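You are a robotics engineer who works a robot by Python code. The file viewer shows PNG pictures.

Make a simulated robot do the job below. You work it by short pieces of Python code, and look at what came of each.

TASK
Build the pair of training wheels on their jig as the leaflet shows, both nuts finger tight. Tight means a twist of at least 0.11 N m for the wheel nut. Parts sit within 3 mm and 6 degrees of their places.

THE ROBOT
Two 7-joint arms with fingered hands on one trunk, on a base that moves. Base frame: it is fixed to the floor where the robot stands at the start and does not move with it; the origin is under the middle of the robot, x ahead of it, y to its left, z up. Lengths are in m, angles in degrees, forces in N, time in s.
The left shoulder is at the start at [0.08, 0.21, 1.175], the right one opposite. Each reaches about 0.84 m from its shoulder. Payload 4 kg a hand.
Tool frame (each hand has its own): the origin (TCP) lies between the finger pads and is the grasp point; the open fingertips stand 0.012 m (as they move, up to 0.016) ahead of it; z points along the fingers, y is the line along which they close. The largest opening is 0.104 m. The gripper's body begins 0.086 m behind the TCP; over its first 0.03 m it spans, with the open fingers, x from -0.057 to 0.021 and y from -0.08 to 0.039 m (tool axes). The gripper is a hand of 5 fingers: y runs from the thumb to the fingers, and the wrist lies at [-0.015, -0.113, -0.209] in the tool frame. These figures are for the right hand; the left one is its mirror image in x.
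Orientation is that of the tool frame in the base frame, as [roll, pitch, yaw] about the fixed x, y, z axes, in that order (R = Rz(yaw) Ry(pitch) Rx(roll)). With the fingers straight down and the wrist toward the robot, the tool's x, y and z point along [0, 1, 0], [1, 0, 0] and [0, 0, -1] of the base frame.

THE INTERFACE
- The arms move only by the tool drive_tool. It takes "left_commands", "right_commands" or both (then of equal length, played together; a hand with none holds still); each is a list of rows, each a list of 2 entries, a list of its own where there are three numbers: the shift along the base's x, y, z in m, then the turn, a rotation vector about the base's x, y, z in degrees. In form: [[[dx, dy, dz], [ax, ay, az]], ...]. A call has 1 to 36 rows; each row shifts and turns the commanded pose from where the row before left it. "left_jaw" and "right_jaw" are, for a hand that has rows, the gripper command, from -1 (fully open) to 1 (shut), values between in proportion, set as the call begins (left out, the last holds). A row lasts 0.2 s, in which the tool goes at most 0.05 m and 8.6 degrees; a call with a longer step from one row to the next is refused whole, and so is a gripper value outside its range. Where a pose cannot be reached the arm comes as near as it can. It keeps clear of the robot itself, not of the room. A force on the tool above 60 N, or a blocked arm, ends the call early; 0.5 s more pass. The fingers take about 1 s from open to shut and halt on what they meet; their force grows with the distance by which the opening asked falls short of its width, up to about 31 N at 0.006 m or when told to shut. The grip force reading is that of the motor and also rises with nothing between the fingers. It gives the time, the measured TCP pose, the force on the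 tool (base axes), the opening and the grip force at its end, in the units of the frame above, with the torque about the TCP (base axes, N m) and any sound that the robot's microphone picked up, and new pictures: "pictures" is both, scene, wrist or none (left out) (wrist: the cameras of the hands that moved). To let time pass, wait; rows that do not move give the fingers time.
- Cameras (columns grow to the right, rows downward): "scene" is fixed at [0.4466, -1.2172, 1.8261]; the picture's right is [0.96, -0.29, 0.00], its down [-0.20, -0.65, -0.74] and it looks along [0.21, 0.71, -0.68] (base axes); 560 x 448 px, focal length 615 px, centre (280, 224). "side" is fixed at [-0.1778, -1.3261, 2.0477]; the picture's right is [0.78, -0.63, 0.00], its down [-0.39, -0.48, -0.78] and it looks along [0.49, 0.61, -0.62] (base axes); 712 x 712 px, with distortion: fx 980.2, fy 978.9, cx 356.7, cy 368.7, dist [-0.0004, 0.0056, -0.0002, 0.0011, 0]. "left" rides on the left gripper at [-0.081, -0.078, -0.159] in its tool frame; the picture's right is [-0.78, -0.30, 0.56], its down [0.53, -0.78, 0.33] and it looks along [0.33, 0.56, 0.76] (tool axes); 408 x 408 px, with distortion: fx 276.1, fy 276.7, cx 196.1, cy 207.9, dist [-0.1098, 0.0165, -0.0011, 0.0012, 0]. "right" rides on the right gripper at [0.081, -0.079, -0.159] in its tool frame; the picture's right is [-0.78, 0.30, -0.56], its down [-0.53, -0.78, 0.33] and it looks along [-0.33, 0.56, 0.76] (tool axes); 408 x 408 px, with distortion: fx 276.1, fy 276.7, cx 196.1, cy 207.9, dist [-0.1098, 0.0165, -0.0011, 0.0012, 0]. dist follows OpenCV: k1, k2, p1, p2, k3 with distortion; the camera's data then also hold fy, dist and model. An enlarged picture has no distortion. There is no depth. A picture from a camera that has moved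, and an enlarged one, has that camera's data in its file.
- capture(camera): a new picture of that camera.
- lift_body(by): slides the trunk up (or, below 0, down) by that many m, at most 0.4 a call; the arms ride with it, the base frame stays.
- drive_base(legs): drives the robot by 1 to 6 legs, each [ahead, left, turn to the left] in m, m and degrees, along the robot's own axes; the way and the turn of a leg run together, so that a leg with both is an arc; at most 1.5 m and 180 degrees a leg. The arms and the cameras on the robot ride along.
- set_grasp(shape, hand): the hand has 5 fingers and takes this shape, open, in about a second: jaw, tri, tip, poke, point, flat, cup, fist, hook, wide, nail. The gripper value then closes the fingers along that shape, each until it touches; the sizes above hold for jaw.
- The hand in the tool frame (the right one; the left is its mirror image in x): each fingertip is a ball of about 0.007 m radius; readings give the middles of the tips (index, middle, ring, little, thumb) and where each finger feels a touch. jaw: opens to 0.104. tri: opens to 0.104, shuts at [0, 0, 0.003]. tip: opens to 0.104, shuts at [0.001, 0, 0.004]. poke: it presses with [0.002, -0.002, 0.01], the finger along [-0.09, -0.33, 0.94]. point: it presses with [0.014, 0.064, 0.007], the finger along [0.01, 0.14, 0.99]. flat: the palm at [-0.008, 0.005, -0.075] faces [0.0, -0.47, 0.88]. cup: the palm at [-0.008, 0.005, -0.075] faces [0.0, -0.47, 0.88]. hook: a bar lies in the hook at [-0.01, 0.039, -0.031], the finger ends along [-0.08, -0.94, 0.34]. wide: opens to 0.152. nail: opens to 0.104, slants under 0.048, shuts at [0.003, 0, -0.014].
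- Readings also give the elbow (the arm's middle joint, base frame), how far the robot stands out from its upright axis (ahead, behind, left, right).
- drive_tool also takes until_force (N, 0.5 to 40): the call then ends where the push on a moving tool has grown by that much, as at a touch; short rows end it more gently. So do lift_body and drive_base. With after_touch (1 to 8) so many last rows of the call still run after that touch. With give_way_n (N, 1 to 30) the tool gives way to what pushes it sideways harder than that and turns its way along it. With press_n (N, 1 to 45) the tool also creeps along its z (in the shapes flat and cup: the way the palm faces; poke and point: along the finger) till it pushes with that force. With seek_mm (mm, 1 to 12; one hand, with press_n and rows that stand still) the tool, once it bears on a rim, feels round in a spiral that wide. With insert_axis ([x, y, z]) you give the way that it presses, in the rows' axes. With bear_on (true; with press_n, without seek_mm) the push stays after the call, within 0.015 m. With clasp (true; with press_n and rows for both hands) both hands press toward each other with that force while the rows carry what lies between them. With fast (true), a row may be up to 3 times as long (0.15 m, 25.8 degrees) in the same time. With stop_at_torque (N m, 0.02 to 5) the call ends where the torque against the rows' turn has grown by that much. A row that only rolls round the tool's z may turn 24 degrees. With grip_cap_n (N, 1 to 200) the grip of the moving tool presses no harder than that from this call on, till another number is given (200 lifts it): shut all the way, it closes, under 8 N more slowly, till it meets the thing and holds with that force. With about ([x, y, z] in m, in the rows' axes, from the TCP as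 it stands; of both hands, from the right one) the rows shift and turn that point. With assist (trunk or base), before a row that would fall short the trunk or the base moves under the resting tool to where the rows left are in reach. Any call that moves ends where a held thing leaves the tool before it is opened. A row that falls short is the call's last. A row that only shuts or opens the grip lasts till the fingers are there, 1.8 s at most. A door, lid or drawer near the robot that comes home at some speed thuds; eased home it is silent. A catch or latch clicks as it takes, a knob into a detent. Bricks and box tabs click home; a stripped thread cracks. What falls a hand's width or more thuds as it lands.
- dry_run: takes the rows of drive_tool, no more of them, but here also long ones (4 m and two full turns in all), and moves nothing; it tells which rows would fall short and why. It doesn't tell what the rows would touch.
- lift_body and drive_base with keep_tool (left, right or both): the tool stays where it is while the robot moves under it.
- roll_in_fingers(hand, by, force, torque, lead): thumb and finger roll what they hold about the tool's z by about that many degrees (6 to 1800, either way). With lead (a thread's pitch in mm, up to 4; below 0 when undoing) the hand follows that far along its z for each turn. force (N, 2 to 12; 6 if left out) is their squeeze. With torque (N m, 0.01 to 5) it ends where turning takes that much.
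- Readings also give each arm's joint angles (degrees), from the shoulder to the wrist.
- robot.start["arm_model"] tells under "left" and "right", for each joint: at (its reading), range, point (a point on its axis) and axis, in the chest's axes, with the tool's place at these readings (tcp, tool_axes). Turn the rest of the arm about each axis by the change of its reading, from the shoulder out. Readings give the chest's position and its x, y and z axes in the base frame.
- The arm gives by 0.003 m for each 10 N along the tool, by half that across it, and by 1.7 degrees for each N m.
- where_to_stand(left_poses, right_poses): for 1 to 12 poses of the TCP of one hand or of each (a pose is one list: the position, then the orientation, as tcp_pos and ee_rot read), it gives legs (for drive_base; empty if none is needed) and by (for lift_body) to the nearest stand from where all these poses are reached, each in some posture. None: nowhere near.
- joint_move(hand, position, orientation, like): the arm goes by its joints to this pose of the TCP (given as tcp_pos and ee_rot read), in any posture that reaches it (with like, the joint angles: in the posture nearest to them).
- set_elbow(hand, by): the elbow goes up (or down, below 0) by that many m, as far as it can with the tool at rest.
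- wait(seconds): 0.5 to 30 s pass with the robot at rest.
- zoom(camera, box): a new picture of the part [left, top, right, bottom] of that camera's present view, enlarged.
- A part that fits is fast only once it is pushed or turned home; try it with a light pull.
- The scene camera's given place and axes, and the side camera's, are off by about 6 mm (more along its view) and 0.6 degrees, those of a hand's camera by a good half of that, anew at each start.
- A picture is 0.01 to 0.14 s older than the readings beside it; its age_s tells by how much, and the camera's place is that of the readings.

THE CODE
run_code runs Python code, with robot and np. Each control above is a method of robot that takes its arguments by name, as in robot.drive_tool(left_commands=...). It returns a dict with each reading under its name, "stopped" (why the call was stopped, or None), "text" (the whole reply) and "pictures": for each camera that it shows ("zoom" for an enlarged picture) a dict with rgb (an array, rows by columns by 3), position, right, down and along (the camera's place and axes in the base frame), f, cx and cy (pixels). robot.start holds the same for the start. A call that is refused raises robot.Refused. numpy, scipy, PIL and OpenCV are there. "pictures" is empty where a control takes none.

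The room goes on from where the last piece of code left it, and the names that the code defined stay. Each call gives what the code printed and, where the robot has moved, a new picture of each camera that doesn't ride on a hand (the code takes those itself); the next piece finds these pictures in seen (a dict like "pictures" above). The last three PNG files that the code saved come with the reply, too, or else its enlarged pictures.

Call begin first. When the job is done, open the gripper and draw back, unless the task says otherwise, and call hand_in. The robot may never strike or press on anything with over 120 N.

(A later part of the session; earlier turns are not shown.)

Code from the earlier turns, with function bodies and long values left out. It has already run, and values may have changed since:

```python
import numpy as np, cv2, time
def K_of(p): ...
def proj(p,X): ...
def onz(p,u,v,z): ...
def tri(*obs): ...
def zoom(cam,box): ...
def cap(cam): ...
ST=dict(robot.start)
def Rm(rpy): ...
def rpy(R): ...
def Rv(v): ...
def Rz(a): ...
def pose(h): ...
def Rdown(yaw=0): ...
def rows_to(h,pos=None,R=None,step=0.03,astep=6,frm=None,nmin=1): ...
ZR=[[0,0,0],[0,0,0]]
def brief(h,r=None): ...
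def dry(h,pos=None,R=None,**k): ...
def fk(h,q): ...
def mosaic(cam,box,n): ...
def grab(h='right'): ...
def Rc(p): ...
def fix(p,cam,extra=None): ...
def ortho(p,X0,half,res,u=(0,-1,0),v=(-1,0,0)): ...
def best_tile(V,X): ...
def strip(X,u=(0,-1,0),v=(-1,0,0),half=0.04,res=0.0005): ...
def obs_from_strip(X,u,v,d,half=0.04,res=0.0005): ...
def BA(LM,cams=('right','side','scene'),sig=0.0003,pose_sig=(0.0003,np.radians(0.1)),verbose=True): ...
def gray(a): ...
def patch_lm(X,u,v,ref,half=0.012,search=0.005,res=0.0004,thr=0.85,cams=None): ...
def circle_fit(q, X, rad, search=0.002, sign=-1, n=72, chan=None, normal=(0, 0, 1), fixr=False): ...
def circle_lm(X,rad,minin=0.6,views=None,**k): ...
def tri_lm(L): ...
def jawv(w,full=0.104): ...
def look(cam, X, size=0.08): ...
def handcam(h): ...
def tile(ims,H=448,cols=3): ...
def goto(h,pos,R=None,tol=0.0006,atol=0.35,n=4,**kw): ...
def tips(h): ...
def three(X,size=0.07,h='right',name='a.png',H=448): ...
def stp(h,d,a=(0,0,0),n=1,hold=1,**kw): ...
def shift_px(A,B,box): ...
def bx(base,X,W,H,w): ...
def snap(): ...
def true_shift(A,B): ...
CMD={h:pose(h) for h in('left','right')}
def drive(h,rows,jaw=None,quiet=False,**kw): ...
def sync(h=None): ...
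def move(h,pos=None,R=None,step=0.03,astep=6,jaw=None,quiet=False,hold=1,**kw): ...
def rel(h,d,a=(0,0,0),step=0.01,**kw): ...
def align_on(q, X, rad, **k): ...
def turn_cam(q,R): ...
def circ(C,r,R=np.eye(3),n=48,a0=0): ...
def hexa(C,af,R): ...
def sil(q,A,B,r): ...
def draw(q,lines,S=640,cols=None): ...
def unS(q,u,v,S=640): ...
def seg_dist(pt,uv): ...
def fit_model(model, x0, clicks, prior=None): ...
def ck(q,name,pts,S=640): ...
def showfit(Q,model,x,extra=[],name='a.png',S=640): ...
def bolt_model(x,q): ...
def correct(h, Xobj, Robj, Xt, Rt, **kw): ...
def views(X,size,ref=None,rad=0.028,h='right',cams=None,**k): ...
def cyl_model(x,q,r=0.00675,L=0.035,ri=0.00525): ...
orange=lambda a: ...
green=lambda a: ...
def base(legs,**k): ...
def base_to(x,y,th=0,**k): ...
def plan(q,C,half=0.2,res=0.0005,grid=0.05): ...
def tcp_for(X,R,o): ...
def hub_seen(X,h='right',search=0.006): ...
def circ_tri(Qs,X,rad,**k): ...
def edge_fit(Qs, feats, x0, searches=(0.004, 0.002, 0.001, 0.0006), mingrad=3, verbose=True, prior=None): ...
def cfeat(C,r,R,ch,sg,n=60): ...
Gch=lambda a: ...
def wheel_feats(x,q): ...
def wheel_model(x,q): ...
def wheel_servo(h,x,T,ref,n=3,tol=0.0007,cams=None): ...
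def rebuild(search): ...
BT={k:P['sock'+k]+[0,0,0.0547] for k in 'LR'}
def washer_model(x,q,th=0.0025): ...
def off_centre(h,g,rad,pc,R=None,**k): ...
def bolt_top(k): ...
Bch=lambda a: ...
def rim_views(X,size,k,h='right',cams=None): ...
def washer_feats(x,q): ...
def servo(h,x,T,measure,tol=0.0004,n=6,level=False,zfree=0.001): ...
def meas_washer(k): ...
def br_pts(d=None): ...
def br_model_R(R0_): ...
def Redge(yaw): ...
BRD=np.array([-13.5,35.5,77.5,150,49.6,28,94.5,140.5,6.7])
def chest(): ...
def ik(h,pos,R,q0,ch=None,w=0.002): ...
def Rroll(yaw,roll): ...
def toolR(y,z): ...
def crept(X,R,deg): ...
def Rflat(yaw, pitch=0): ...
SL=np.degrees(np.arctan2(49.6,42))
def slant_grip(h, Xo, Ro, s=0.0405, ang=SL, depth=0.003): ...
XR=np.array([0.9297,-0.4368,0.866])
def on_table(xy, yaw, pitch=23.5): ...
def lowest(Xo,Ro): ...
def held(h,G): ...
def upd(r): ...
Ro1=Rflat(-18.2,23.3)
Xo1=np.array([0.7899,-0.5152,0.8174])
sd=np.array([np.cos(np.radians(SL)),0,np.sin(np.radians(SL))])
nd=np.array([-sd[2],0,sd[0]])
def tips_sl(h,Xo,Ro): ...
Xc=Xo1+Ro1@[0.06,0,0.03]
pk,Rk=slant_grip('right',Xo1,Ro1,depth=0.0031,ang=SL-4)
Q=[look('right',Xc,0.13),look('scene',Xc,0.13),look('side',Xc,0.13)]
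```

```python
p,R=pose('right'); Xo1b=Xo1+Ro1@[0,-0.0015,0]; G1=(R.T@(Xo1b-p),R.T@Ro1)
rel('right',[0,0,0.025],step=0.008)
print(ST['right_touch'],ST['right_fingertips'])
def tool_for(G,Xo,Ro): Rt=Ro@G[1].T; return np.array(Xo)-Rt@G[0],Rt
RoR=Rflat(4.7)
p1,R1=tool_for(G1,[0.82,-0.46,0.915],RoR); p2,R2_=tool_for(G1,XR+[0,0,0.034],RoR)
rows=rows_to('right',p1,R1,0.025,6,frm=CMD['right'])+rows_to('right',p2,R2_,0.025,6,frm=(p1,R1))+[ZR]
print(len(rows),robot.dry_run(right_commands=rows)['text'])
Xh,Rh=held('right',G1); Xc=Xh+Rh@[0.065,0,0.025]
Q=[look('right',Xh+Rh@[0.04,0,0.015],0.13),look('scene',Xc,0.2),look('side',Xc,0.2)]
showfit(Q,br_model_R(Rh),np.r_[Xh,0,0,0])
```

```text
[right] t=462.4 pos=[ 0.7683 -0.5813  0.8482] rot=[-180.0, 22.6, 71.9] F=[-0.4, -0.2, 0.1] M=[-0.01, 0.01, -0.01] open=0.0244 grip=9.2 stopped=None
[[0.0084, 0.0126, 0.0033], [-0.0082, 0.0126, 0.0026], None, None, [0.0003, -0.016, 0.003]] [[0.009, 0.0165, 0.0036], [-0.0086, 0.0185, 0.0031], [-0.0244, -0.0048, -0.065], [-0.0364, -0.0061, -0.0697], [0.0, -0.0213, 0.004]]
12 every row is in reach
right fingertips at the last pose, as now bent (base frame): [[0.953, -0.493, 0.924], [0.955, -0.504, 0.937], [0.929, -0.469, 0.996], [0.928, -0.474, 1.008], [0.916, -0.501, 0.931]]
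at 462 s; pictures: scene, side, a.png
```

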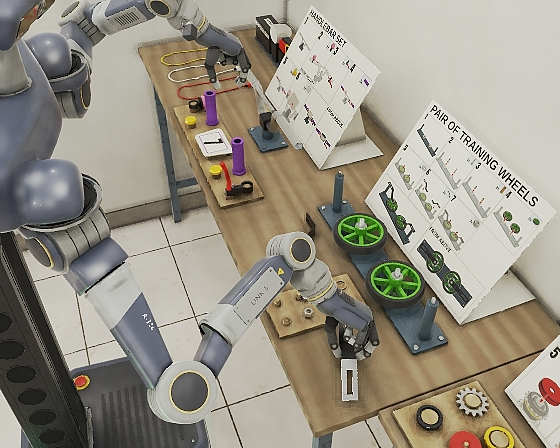

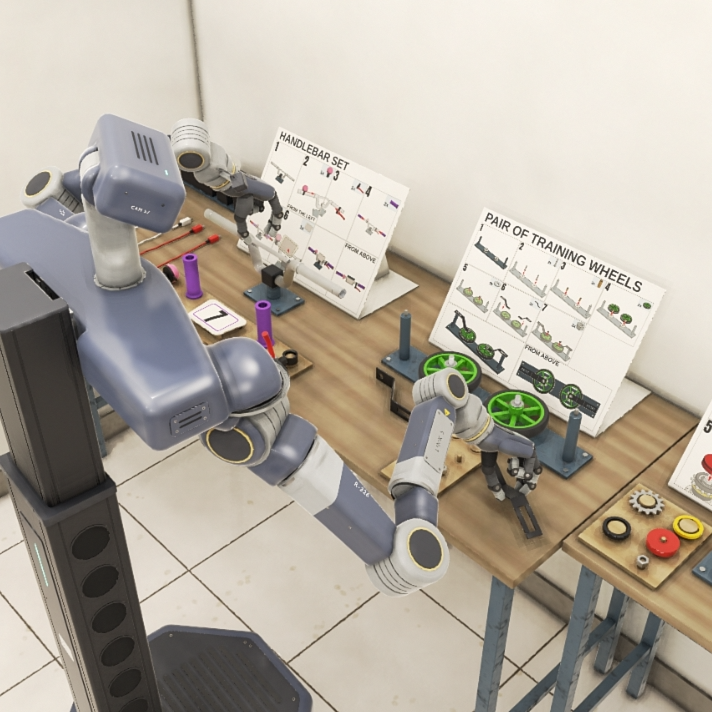

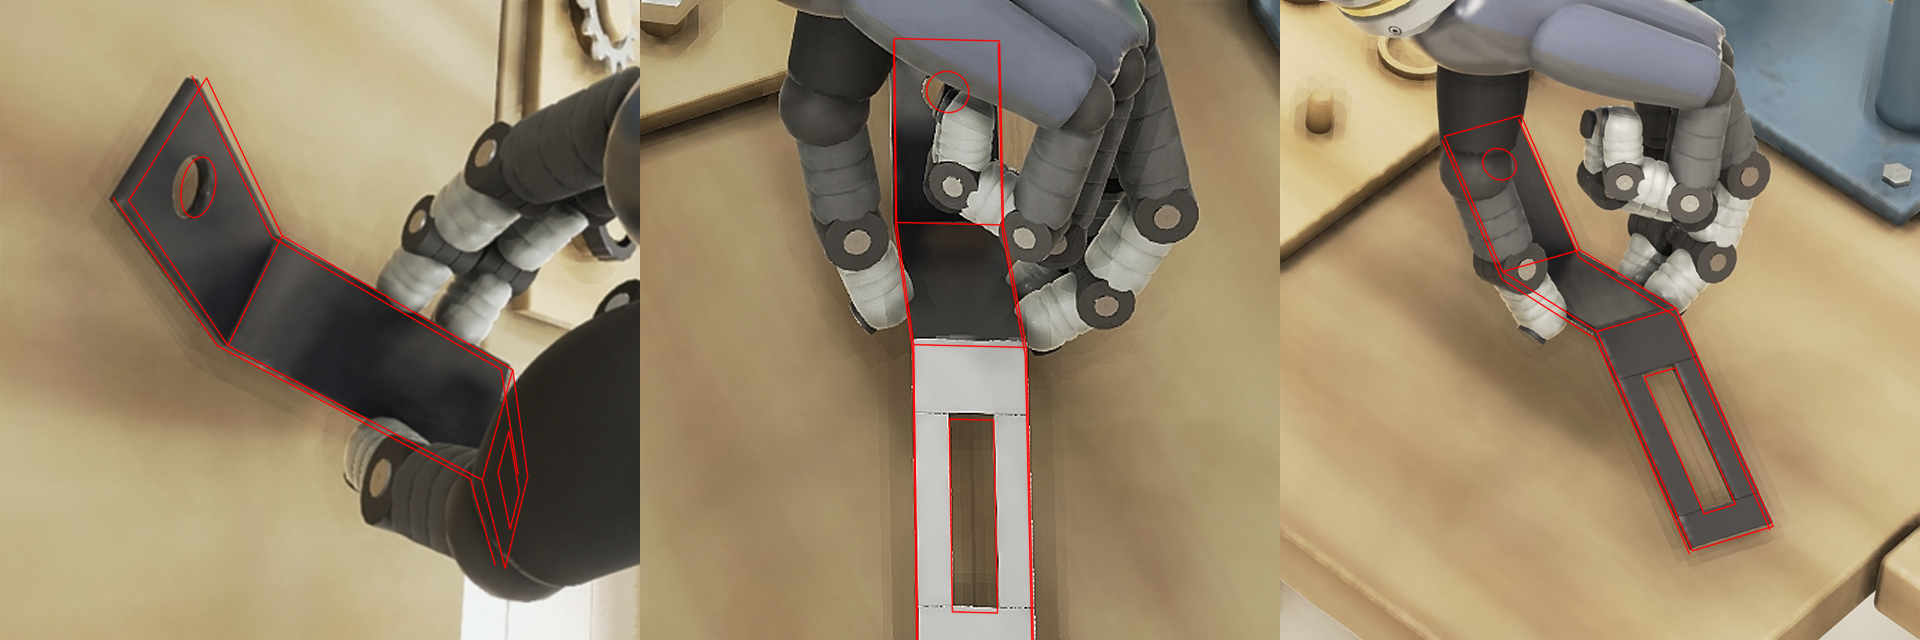

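```python
drive('right',rows)
print(ST['right_touch'],ST['right_fingertips'],ST['right_joint angles'])
PIN={'R':np.array([0.940,-0.5623,0.930]),'L':np.array([0.9062,-0.151,0.930])}
def jig_marks(k):
    return [circ(BT[k],0.005),circ([*BT[k][:2],0.8645],0.01),circ(PIN[k]-[0,0,0.014],0.011),circ(PIN[k]-[0,0,0.002],0.004)]
def br_views(h,G,k,cams=None):
    Xh,Rh=held(h,G); Xc=Xh+Rh@[0.07,0,0.015]
    Q=[look(h,Xh+Rh@[0.035,0,0.005],0.12),look('scene',Xc,0.19),look('side',Xc,0.19)]
    showfit(Q,br_model_R(Rh),np.r_[Xh,0,0,0],extra=jig_marks(k)); return Q,Xh,Rh
Q,Xh,Rh=br_views('right',G1,'R')
```

```text
[right] t=465.2 pos=[ 0.9353 -0.4978  0.9317] rot=[179.9, 45.7, 94.5] F=[0.2, 0.0, -0.9] M=[0.02, 0.01, 0.05] open=0.0244 grip=8.8 stopped=None
[[0.009, 0.0132, 0.0033], [-0.0074, 0.0136, 0.003], None, None, [0.0003, -0.0161, 0.0031]] [[0.009, 0.0165, 0.0036], [-0.0086, 0.0185, 0.0031], [-0.0244, -0.0048, -0.065], [-0.0364, -0.0061, -0.0697], [0.0, -0.0213, 0.004]] [19.5, 72.5, -79.4, 61.8, 14.0, -81.3, 23.9]
at 465 s; pictures: scene, side, a.png
```

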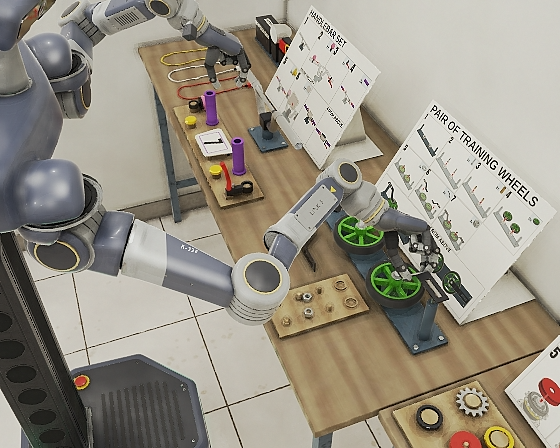

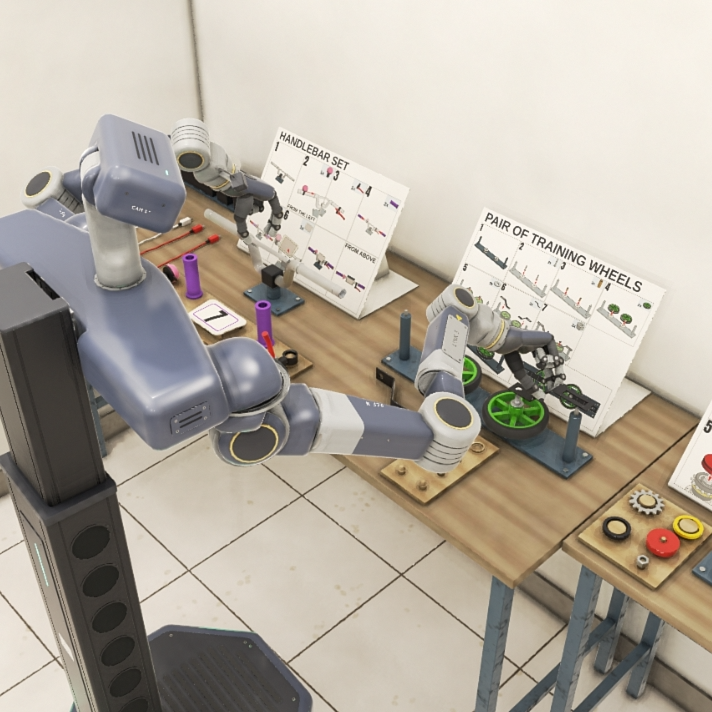

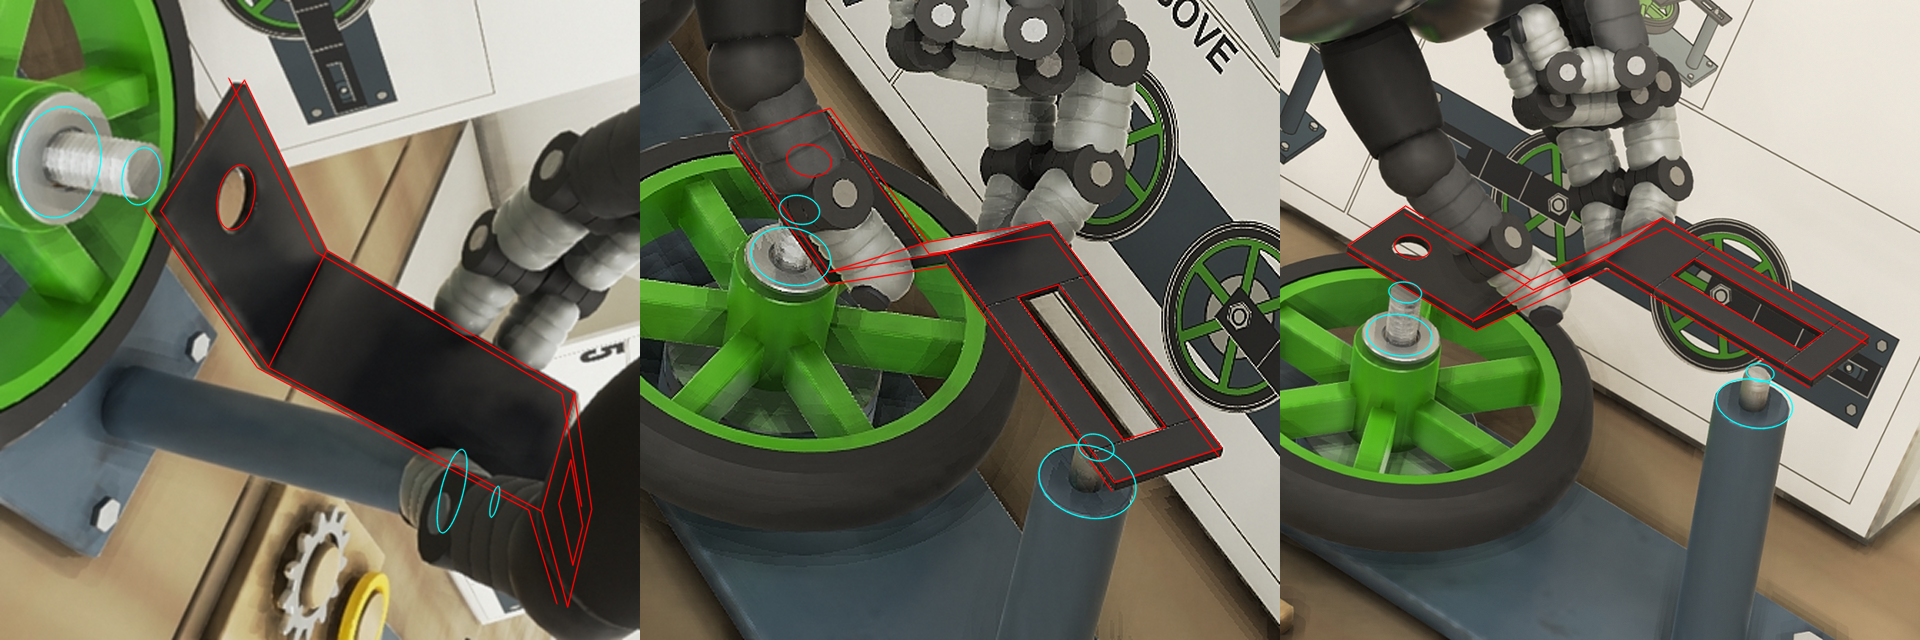

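```python
p2,R2_=tool_for(G1,[0.9300,-0.4368,0.8875],RoR)
move('right',p2,R2_,step=0.005)
def close_views(h,G,k):
    Xh,Rh=held(h,G); m=br_model_R(Rh); x=np.r_[Xh,0,0,0]
    A=[look(c,(Xh+BT[k])/2,0.05) for c in (h,'scene','side')]
    B=[look(c,PIN[k]+[0,0,0.003],0.08) for c in ('scene','side')]
    showfit(A,m,x,extra=jig_marks(k),name='a.png'); showfit(B,m,x,extra=jig_marks(k),name='b.png')
    return A,B,Xh,Rh
A,B,Xh,Rh=close_views('right',G1,'R'); print(Xh)
```

```text
[right] t=466.1 pos=[ 0.9366 -0.4966  0.9206] rot=[179.9, 45.8, 94.5] F=[-0.8, 0.5, -0.4] M=[0.03, 0.04, -0.02] open=0.0244 grip=9.3 stopped=None
[ 0.9306 -0.4364  0.8881]
at 466 s; pictures: scene, side, a.png, b.png
```

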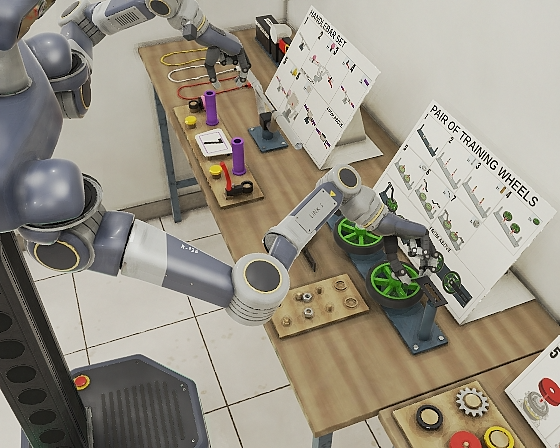

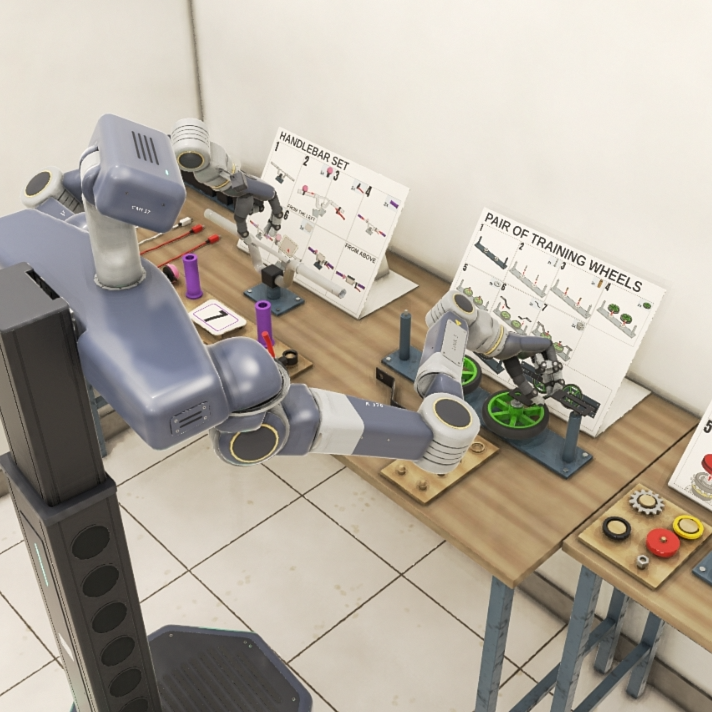

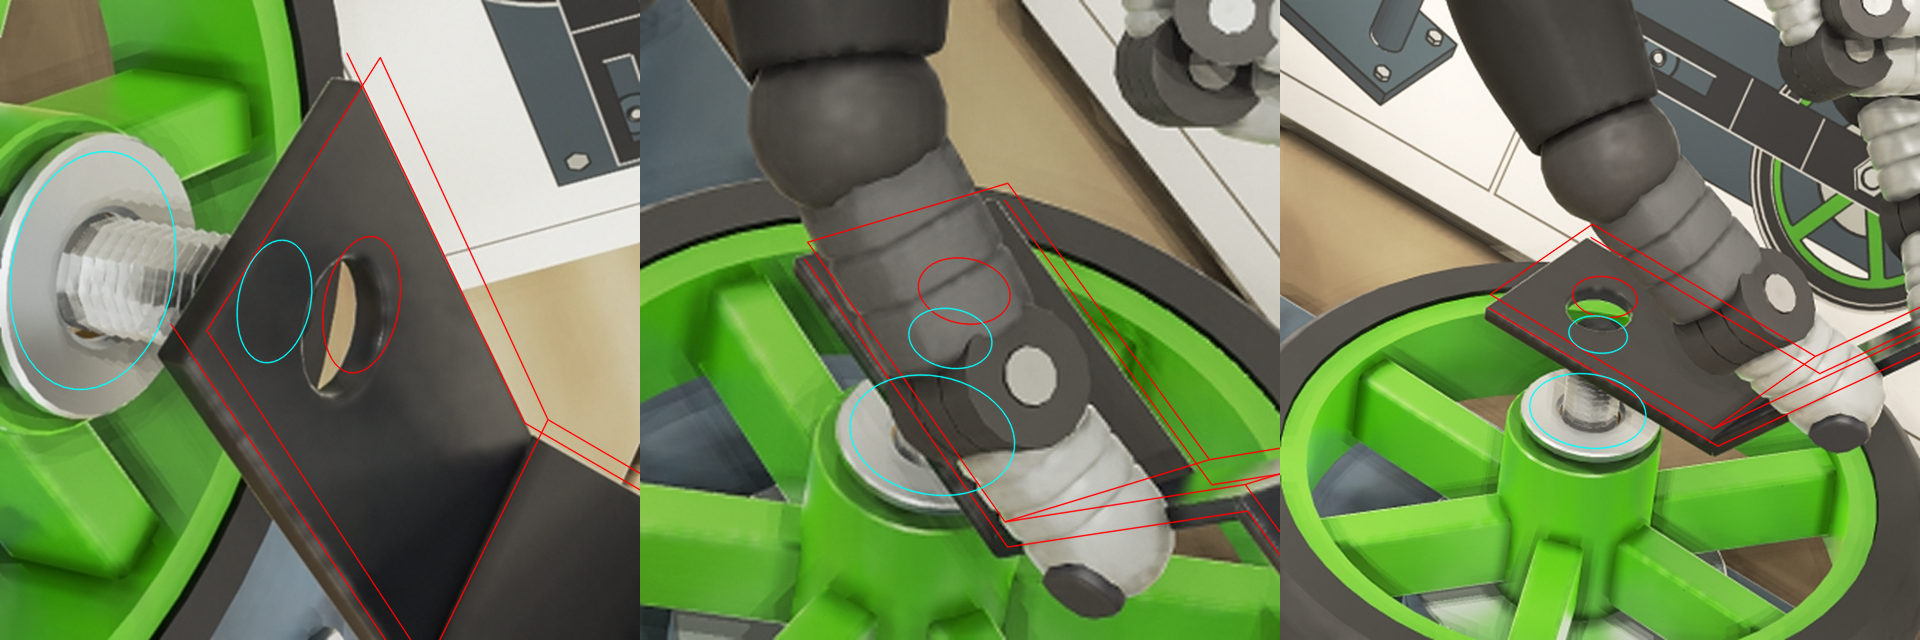

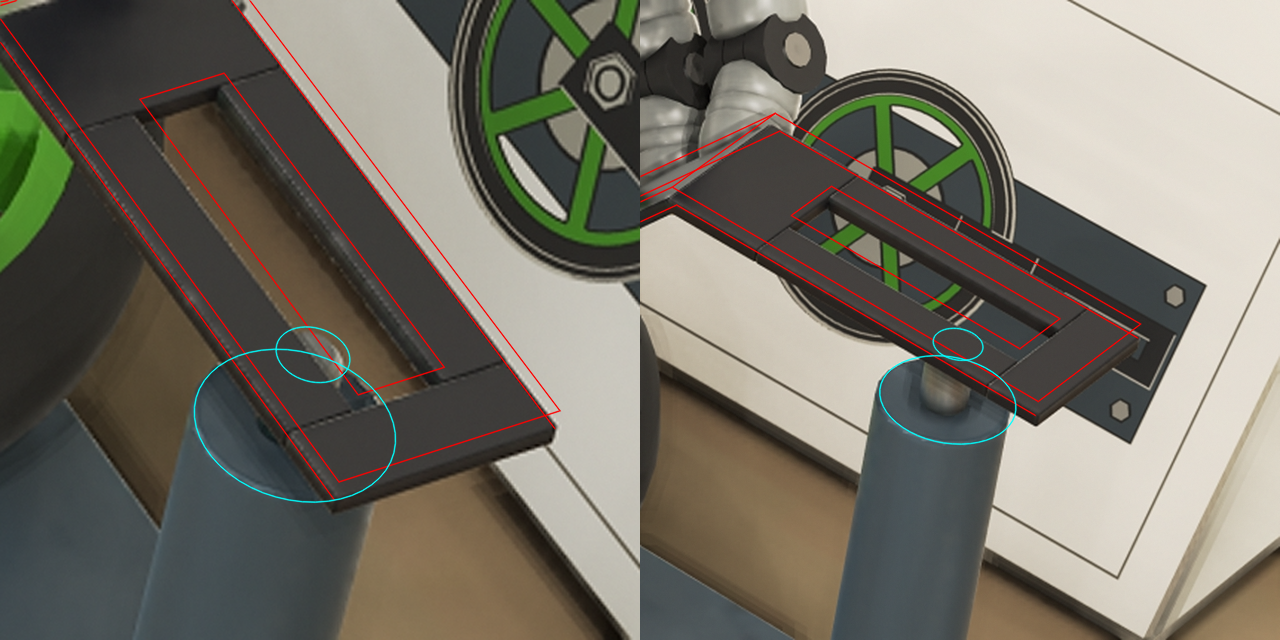

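```python
cl=ck(A[0],'hc*',[(346,327)]*3)+ck(A[0],'t+*',[(361,85),(533,437)])+ck(A[0],'t-*',[(190,358)])+ck(A[0],'b-*',[(159,350)])+ck(A[0],'b+*',[(335,77)])
cl+=ck(A[2],'hc*',[(318,308)]*3)+ck(A[2],'t-*',[(206,309),(432,442)])+ck(A[2],'t+*',[(308,238)])
cl+=ck(A[1],'t-*',[(155,260)])+ck(A[1],'t+*',[(352,192)])
cl+=ck(B[0],'slot*',[(134,113),(221,85),(441,383),(352,411)])+ck(B[0],'t+*',[(556,427)])+ck(B[0],'t-*',[(334,497)])
cl+=ck(B[1],'slot*',[(788-640,227),(830-640,196),(1059-640,332),(1018-640,362)])+ck(B[1],'t+*',[(1138-640,336)])+ck(B[1],'t-*',[(1036-640,414)])
m=br_model_R(Rh); x=fit_model(m,np.r_[Xh,0,0,0],cl); print(x)
showfit(A,m,x,extra=jig_marks('R'),name='a.png'); showfit(B,m,x,extra=jig_marks('R'),name='b.png')
Xm,Rm_=x[:3],Rv(x[3:6])@Rh
def br_err(Xm,Rm_,k):
    print('hole-bolt',((Xm-BT[k])*1000).round(1),'pin in bracket',(Rm_.T@(PIN[k]-Xm)*1000).round(1),'N',Rm_[:,2].round(3))
br_err(Xm,Rm_,'R')
```

```text
rms mm 0.282 max 0.66
[ 0.9286 -0.4373  0.8872  0.1742  0.2493  0.3302]
hole-bolt [-1.1 -0.5  5.4] pin in bracket [125.3   0.7  43.4] N [ 0.003 -0.005  1.   ]
at 466 s; pictures: a.png, b.png
```

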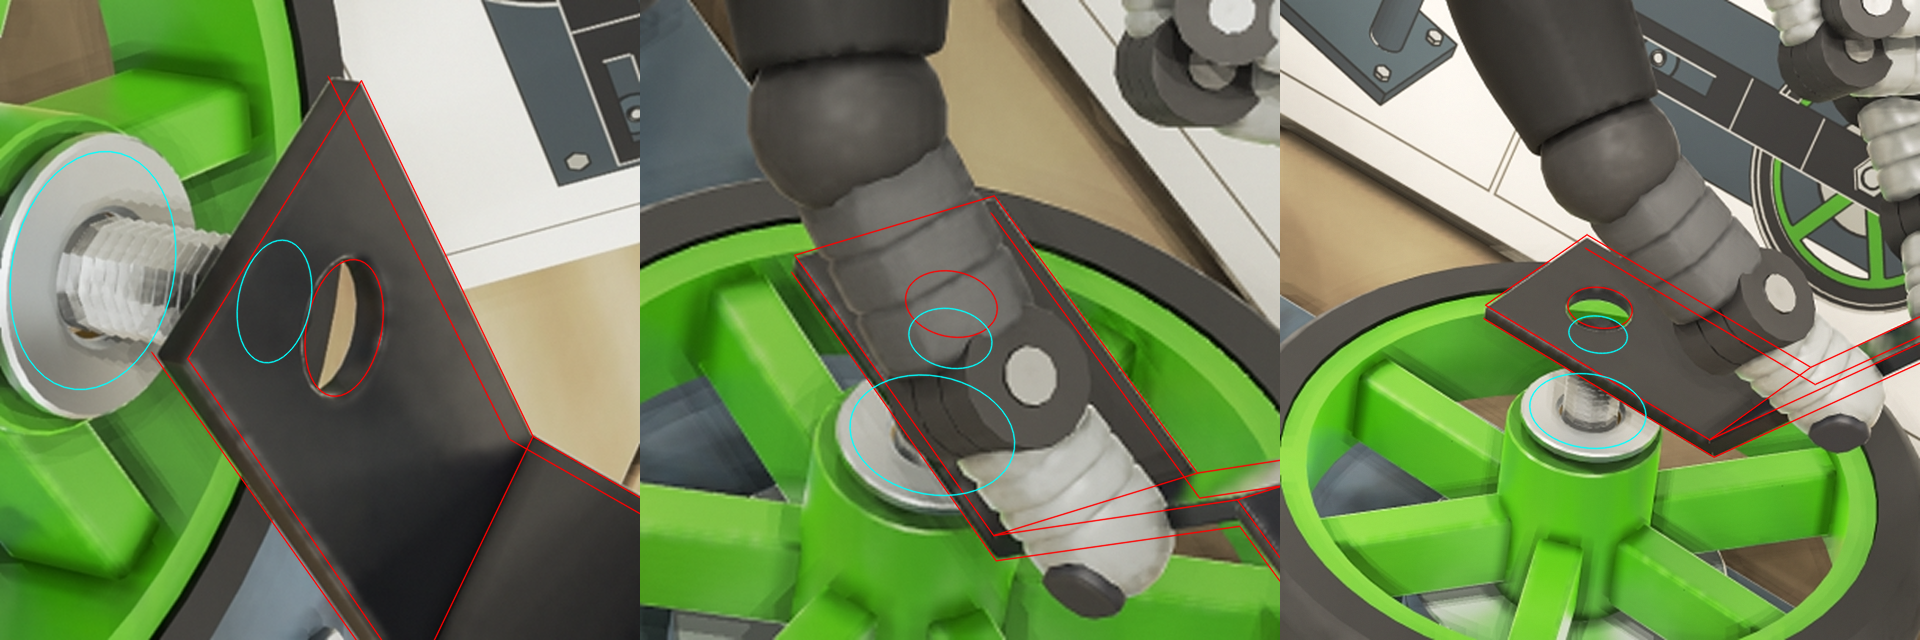

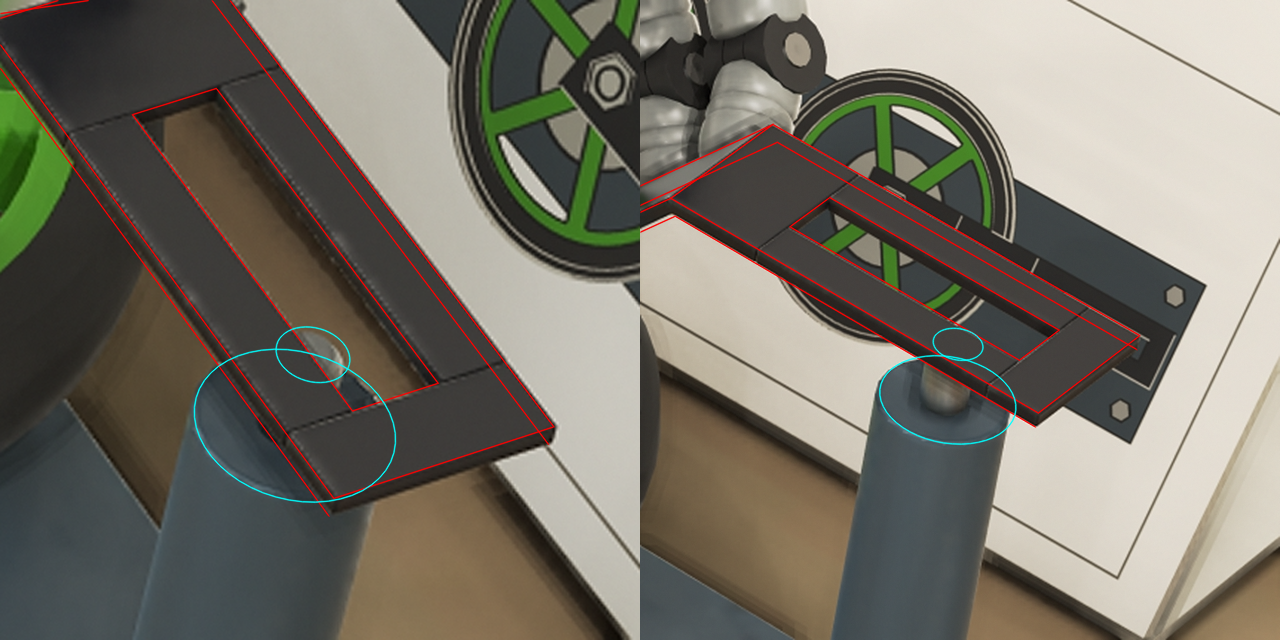

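```python
p,R=pose('right'); G1=(R.T@(Xm-p),R.T@Rm_)
drive('right',[[[0.0006,0.00025,-0.0012],[0,0,0]]]*2+[ZR])
A,B,Xh,Rh=close_views('right',G1,'R'); br_err(Xh,Rh,'R')
```

```text
[right] t=466.9 pos=[ 0.9375 -0.4963  0.918 ] rot=[179.9, 45.7, 94.6] F=[0.0, -0.4, -1.2] M=[0.02, 0.02, -0.03] open=0.0244 grip=8.8 stopped=None
hole-bolt [-0.3 -0.1  2.9] pin in bracket [125.5  -0.3  46.1] N [ 0.003 -0.007  1.   ]
at 467 s; pictures: scene, side, a.png, b.png
```

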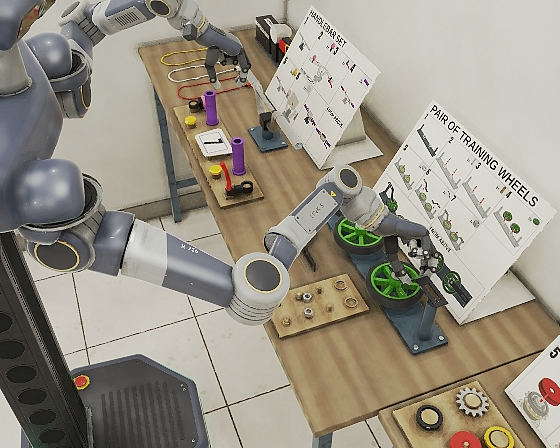

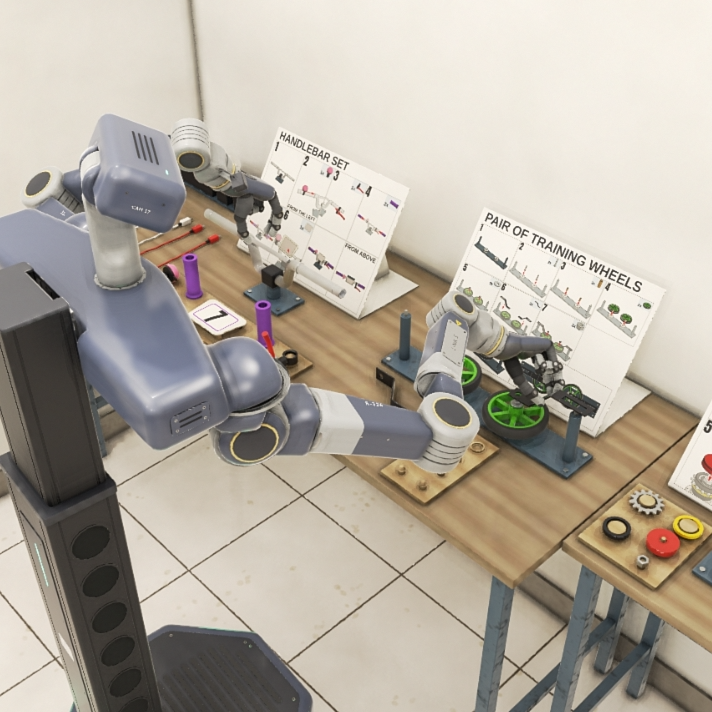

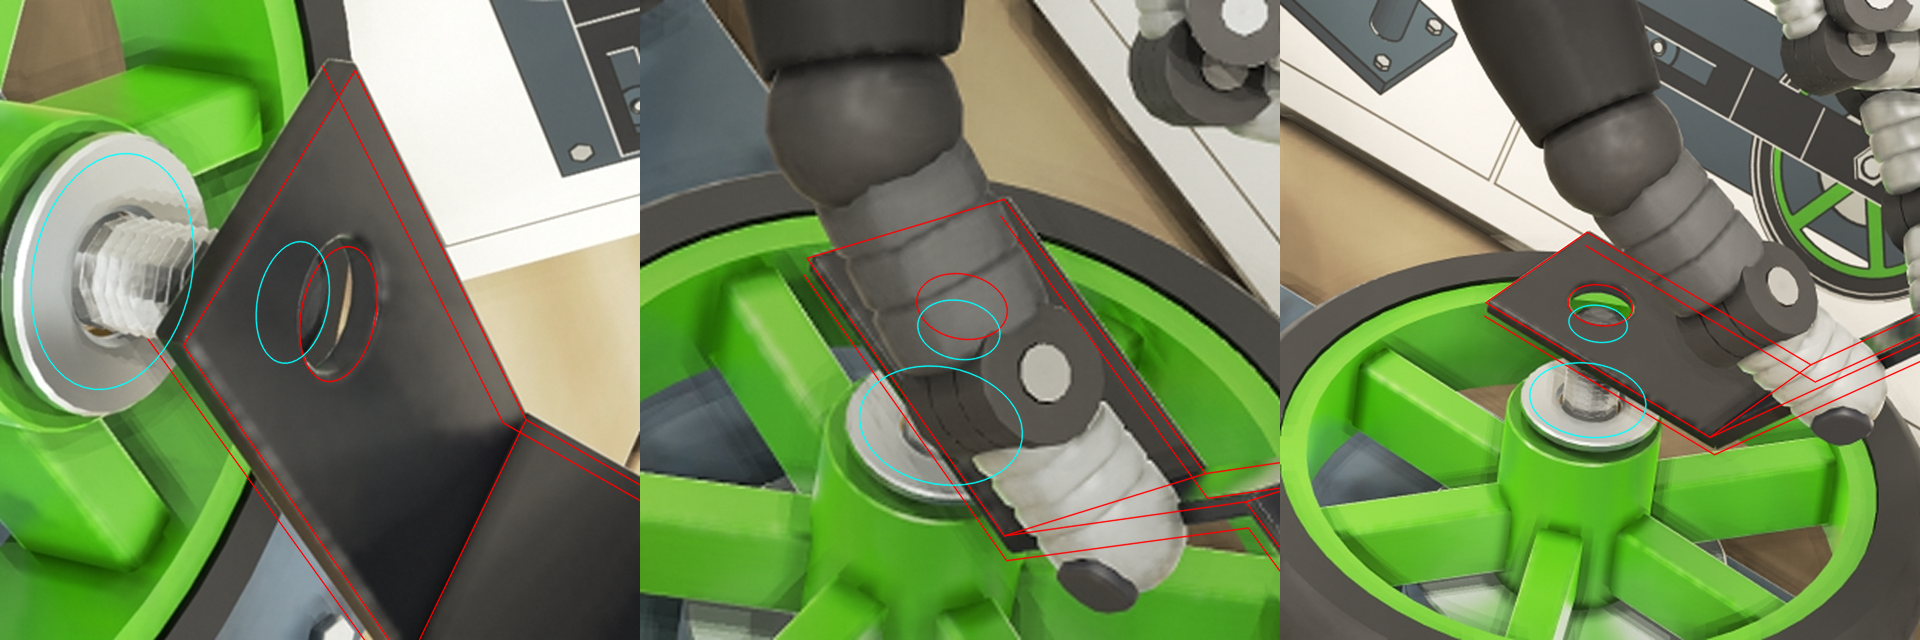

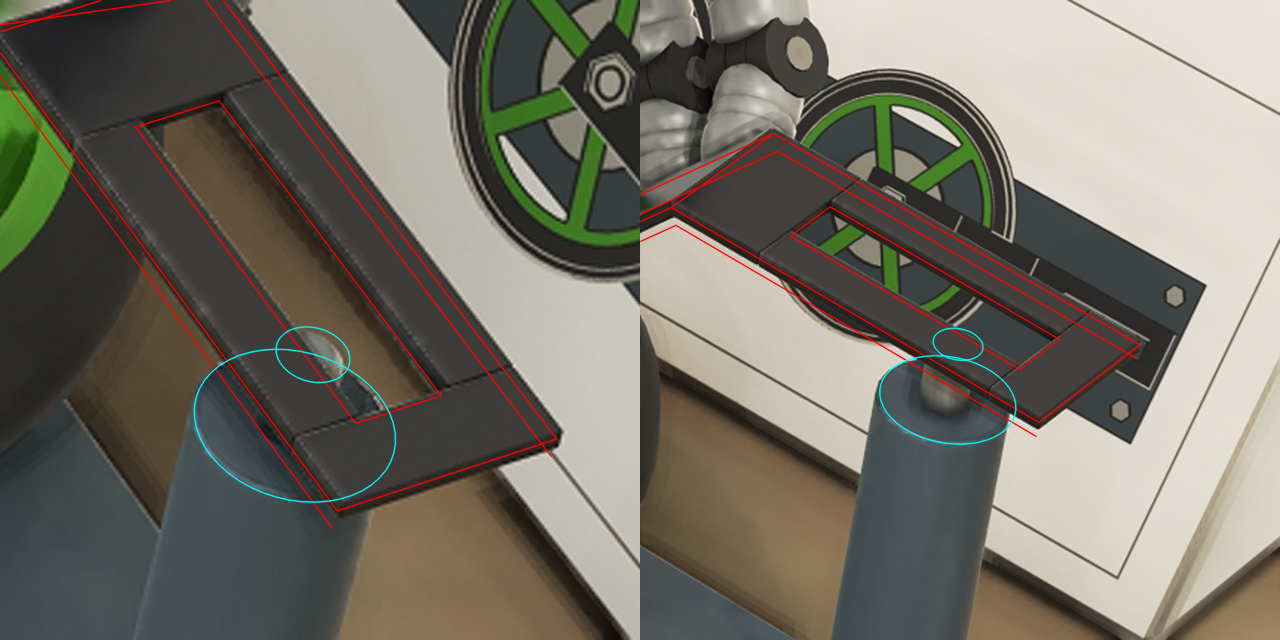

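```python
drive('right',[[[0,0,-0.001],[0,0,0]]]*7,until_force=2.0)
A,B,Xh,Rh=close_views('right',G1,'R'); br_err(Xh,Rh,'R'); print(ST['right_touch'])
```

```text
[right] t=468.8 pos=[ 0.9372 -0.4962  0.9118] rot=[179.9, 45.7, 94.6] F=[-0.6, -0.9, -1.0] M=[0.0, 0.02, 0.02] open=0.023 grip=9.0 stopped=None
hole-bolt [-0.6 -0.  -3.3] pin in bracket [125.6  -0.   52.4] N [ 0.003 -0.007  1.   ]
[[0.009, 0.0129, 0.0044], [-0.0085, 0.0131, 0.0037], None, None, [0.0009, -0.0148, 0.0031]]
at 469 s; pictures: scene, side, a.png, b.png
```

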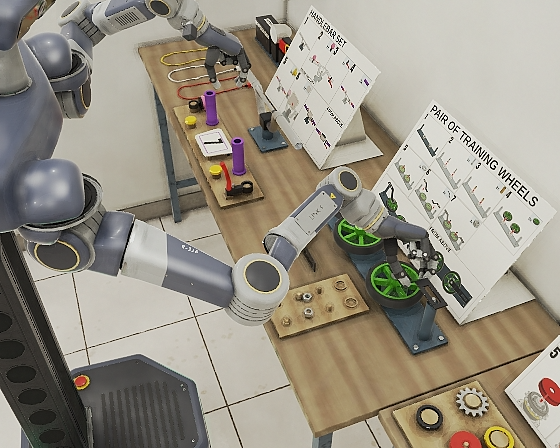

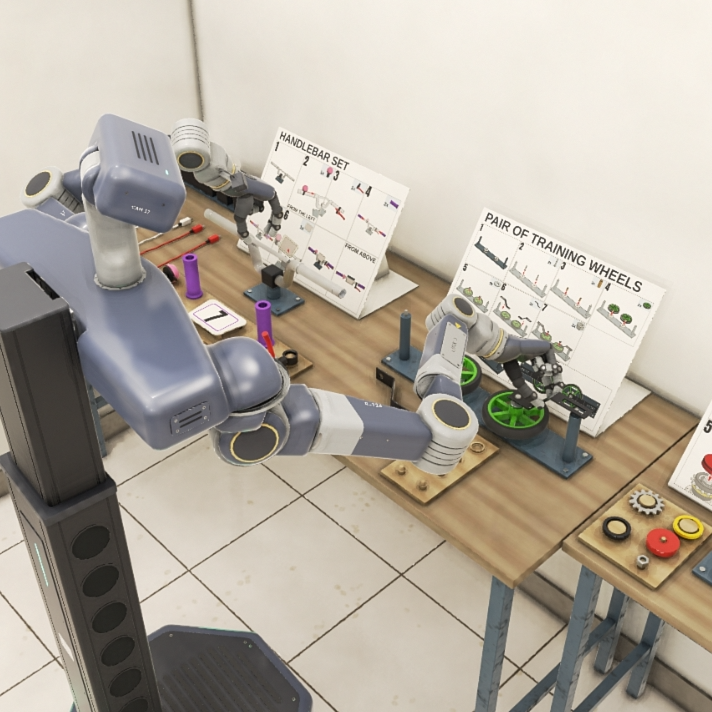

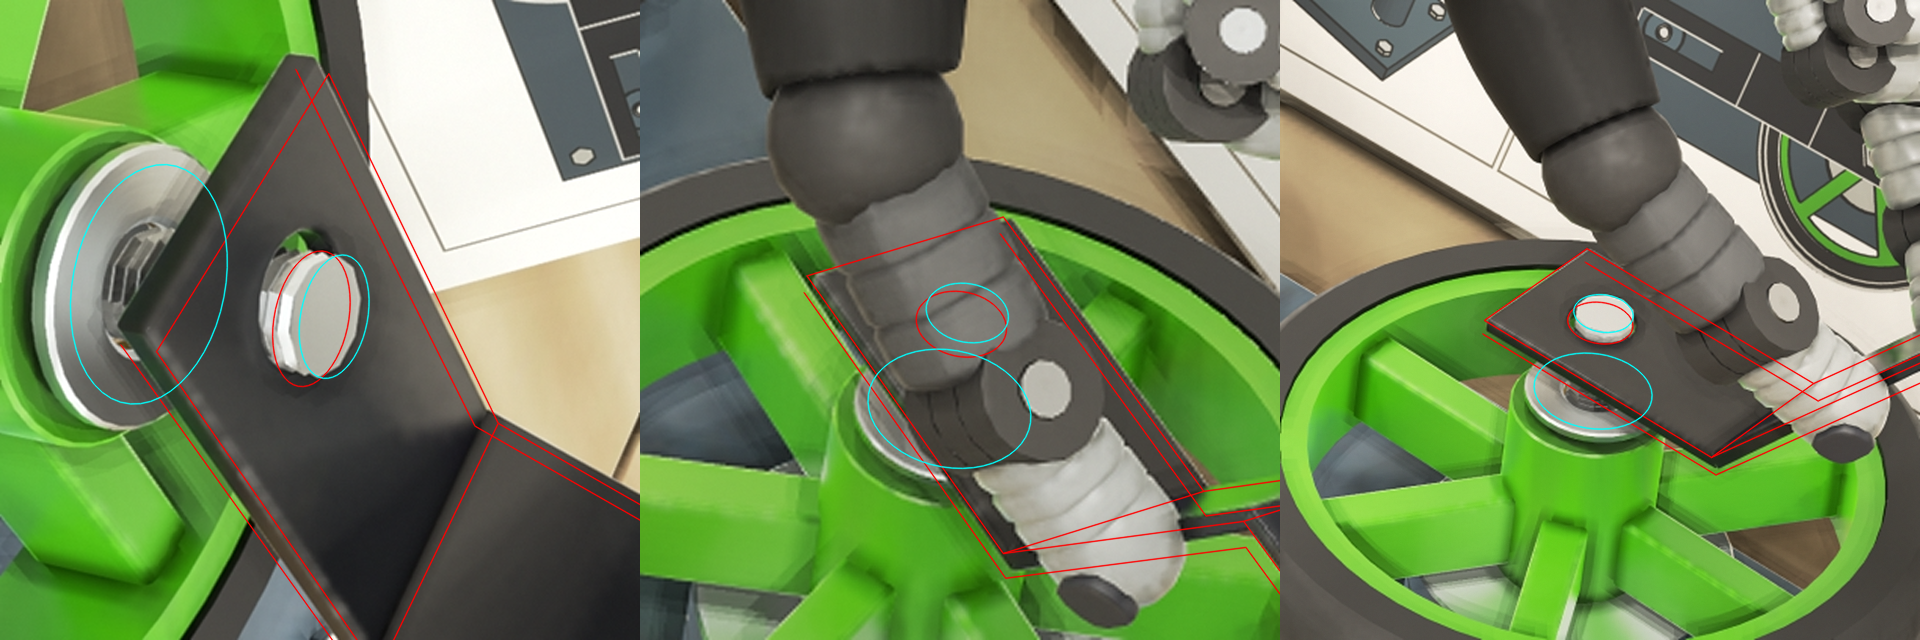

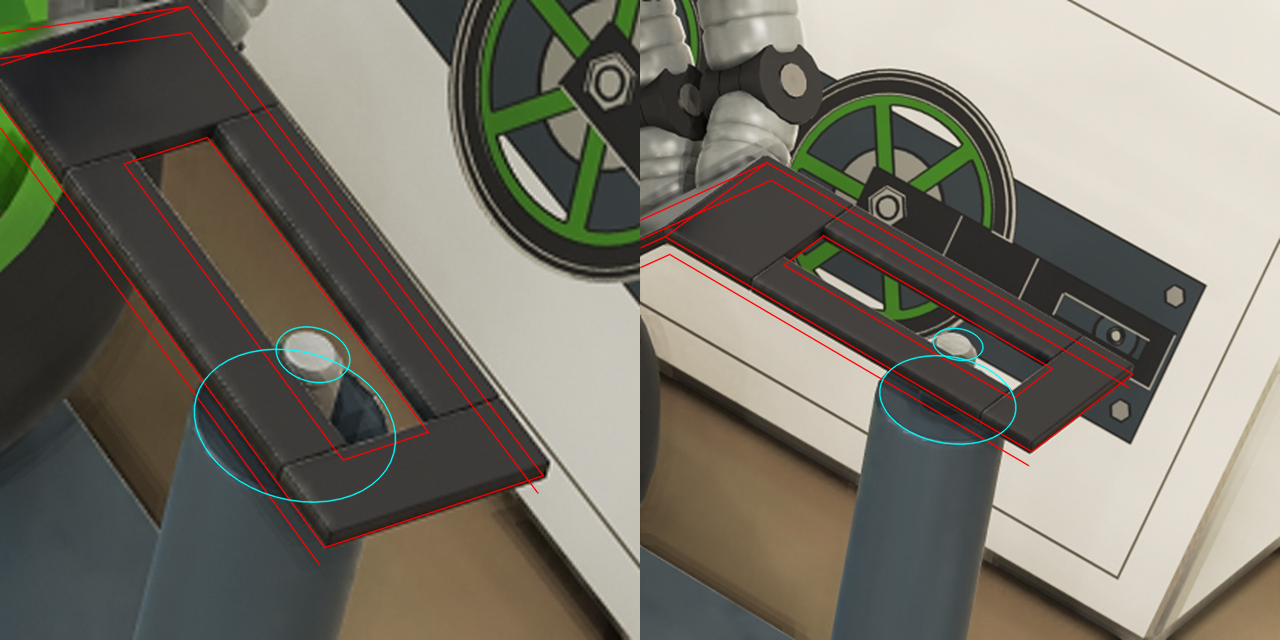

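```python
drive('right',[[[0,0,-0.001],[0,0,0]]]*14,until_force=2.2)
A,B,Xh,Rh=close_views('right',G1,'R'); br_err(Xh,Rh,'R'); print(ST['right_touch'])
```

```text
[right] t=472.2 pos=[ 0.9383 -0.4971  0.8993] rot=[179.9, 45.7, 94.6] F=[-0.5, -0.4, 0.5] M=[-0.02, -0.03, 0.0] open=0.0226 grip=9.9 stopped=stopped in row 14 (right hand): the force on the tool changed by as much as was asked; the commanded pose now lies on the row's line, as far along as the tool got
hole-bolt [  0.5  -0.9 -15.8] pin in bracket [124.5  -1.1  64.8] N [ 0.003 -0.007  1.   ]
[[0.0086, 0.0127, 0.0036], [-0.0086, 0.0128, 0.004], None, None, [-0.0002, -0.0149, 0.0032]]
at 472 s; pictures: scene, side, a.png, b.png
```

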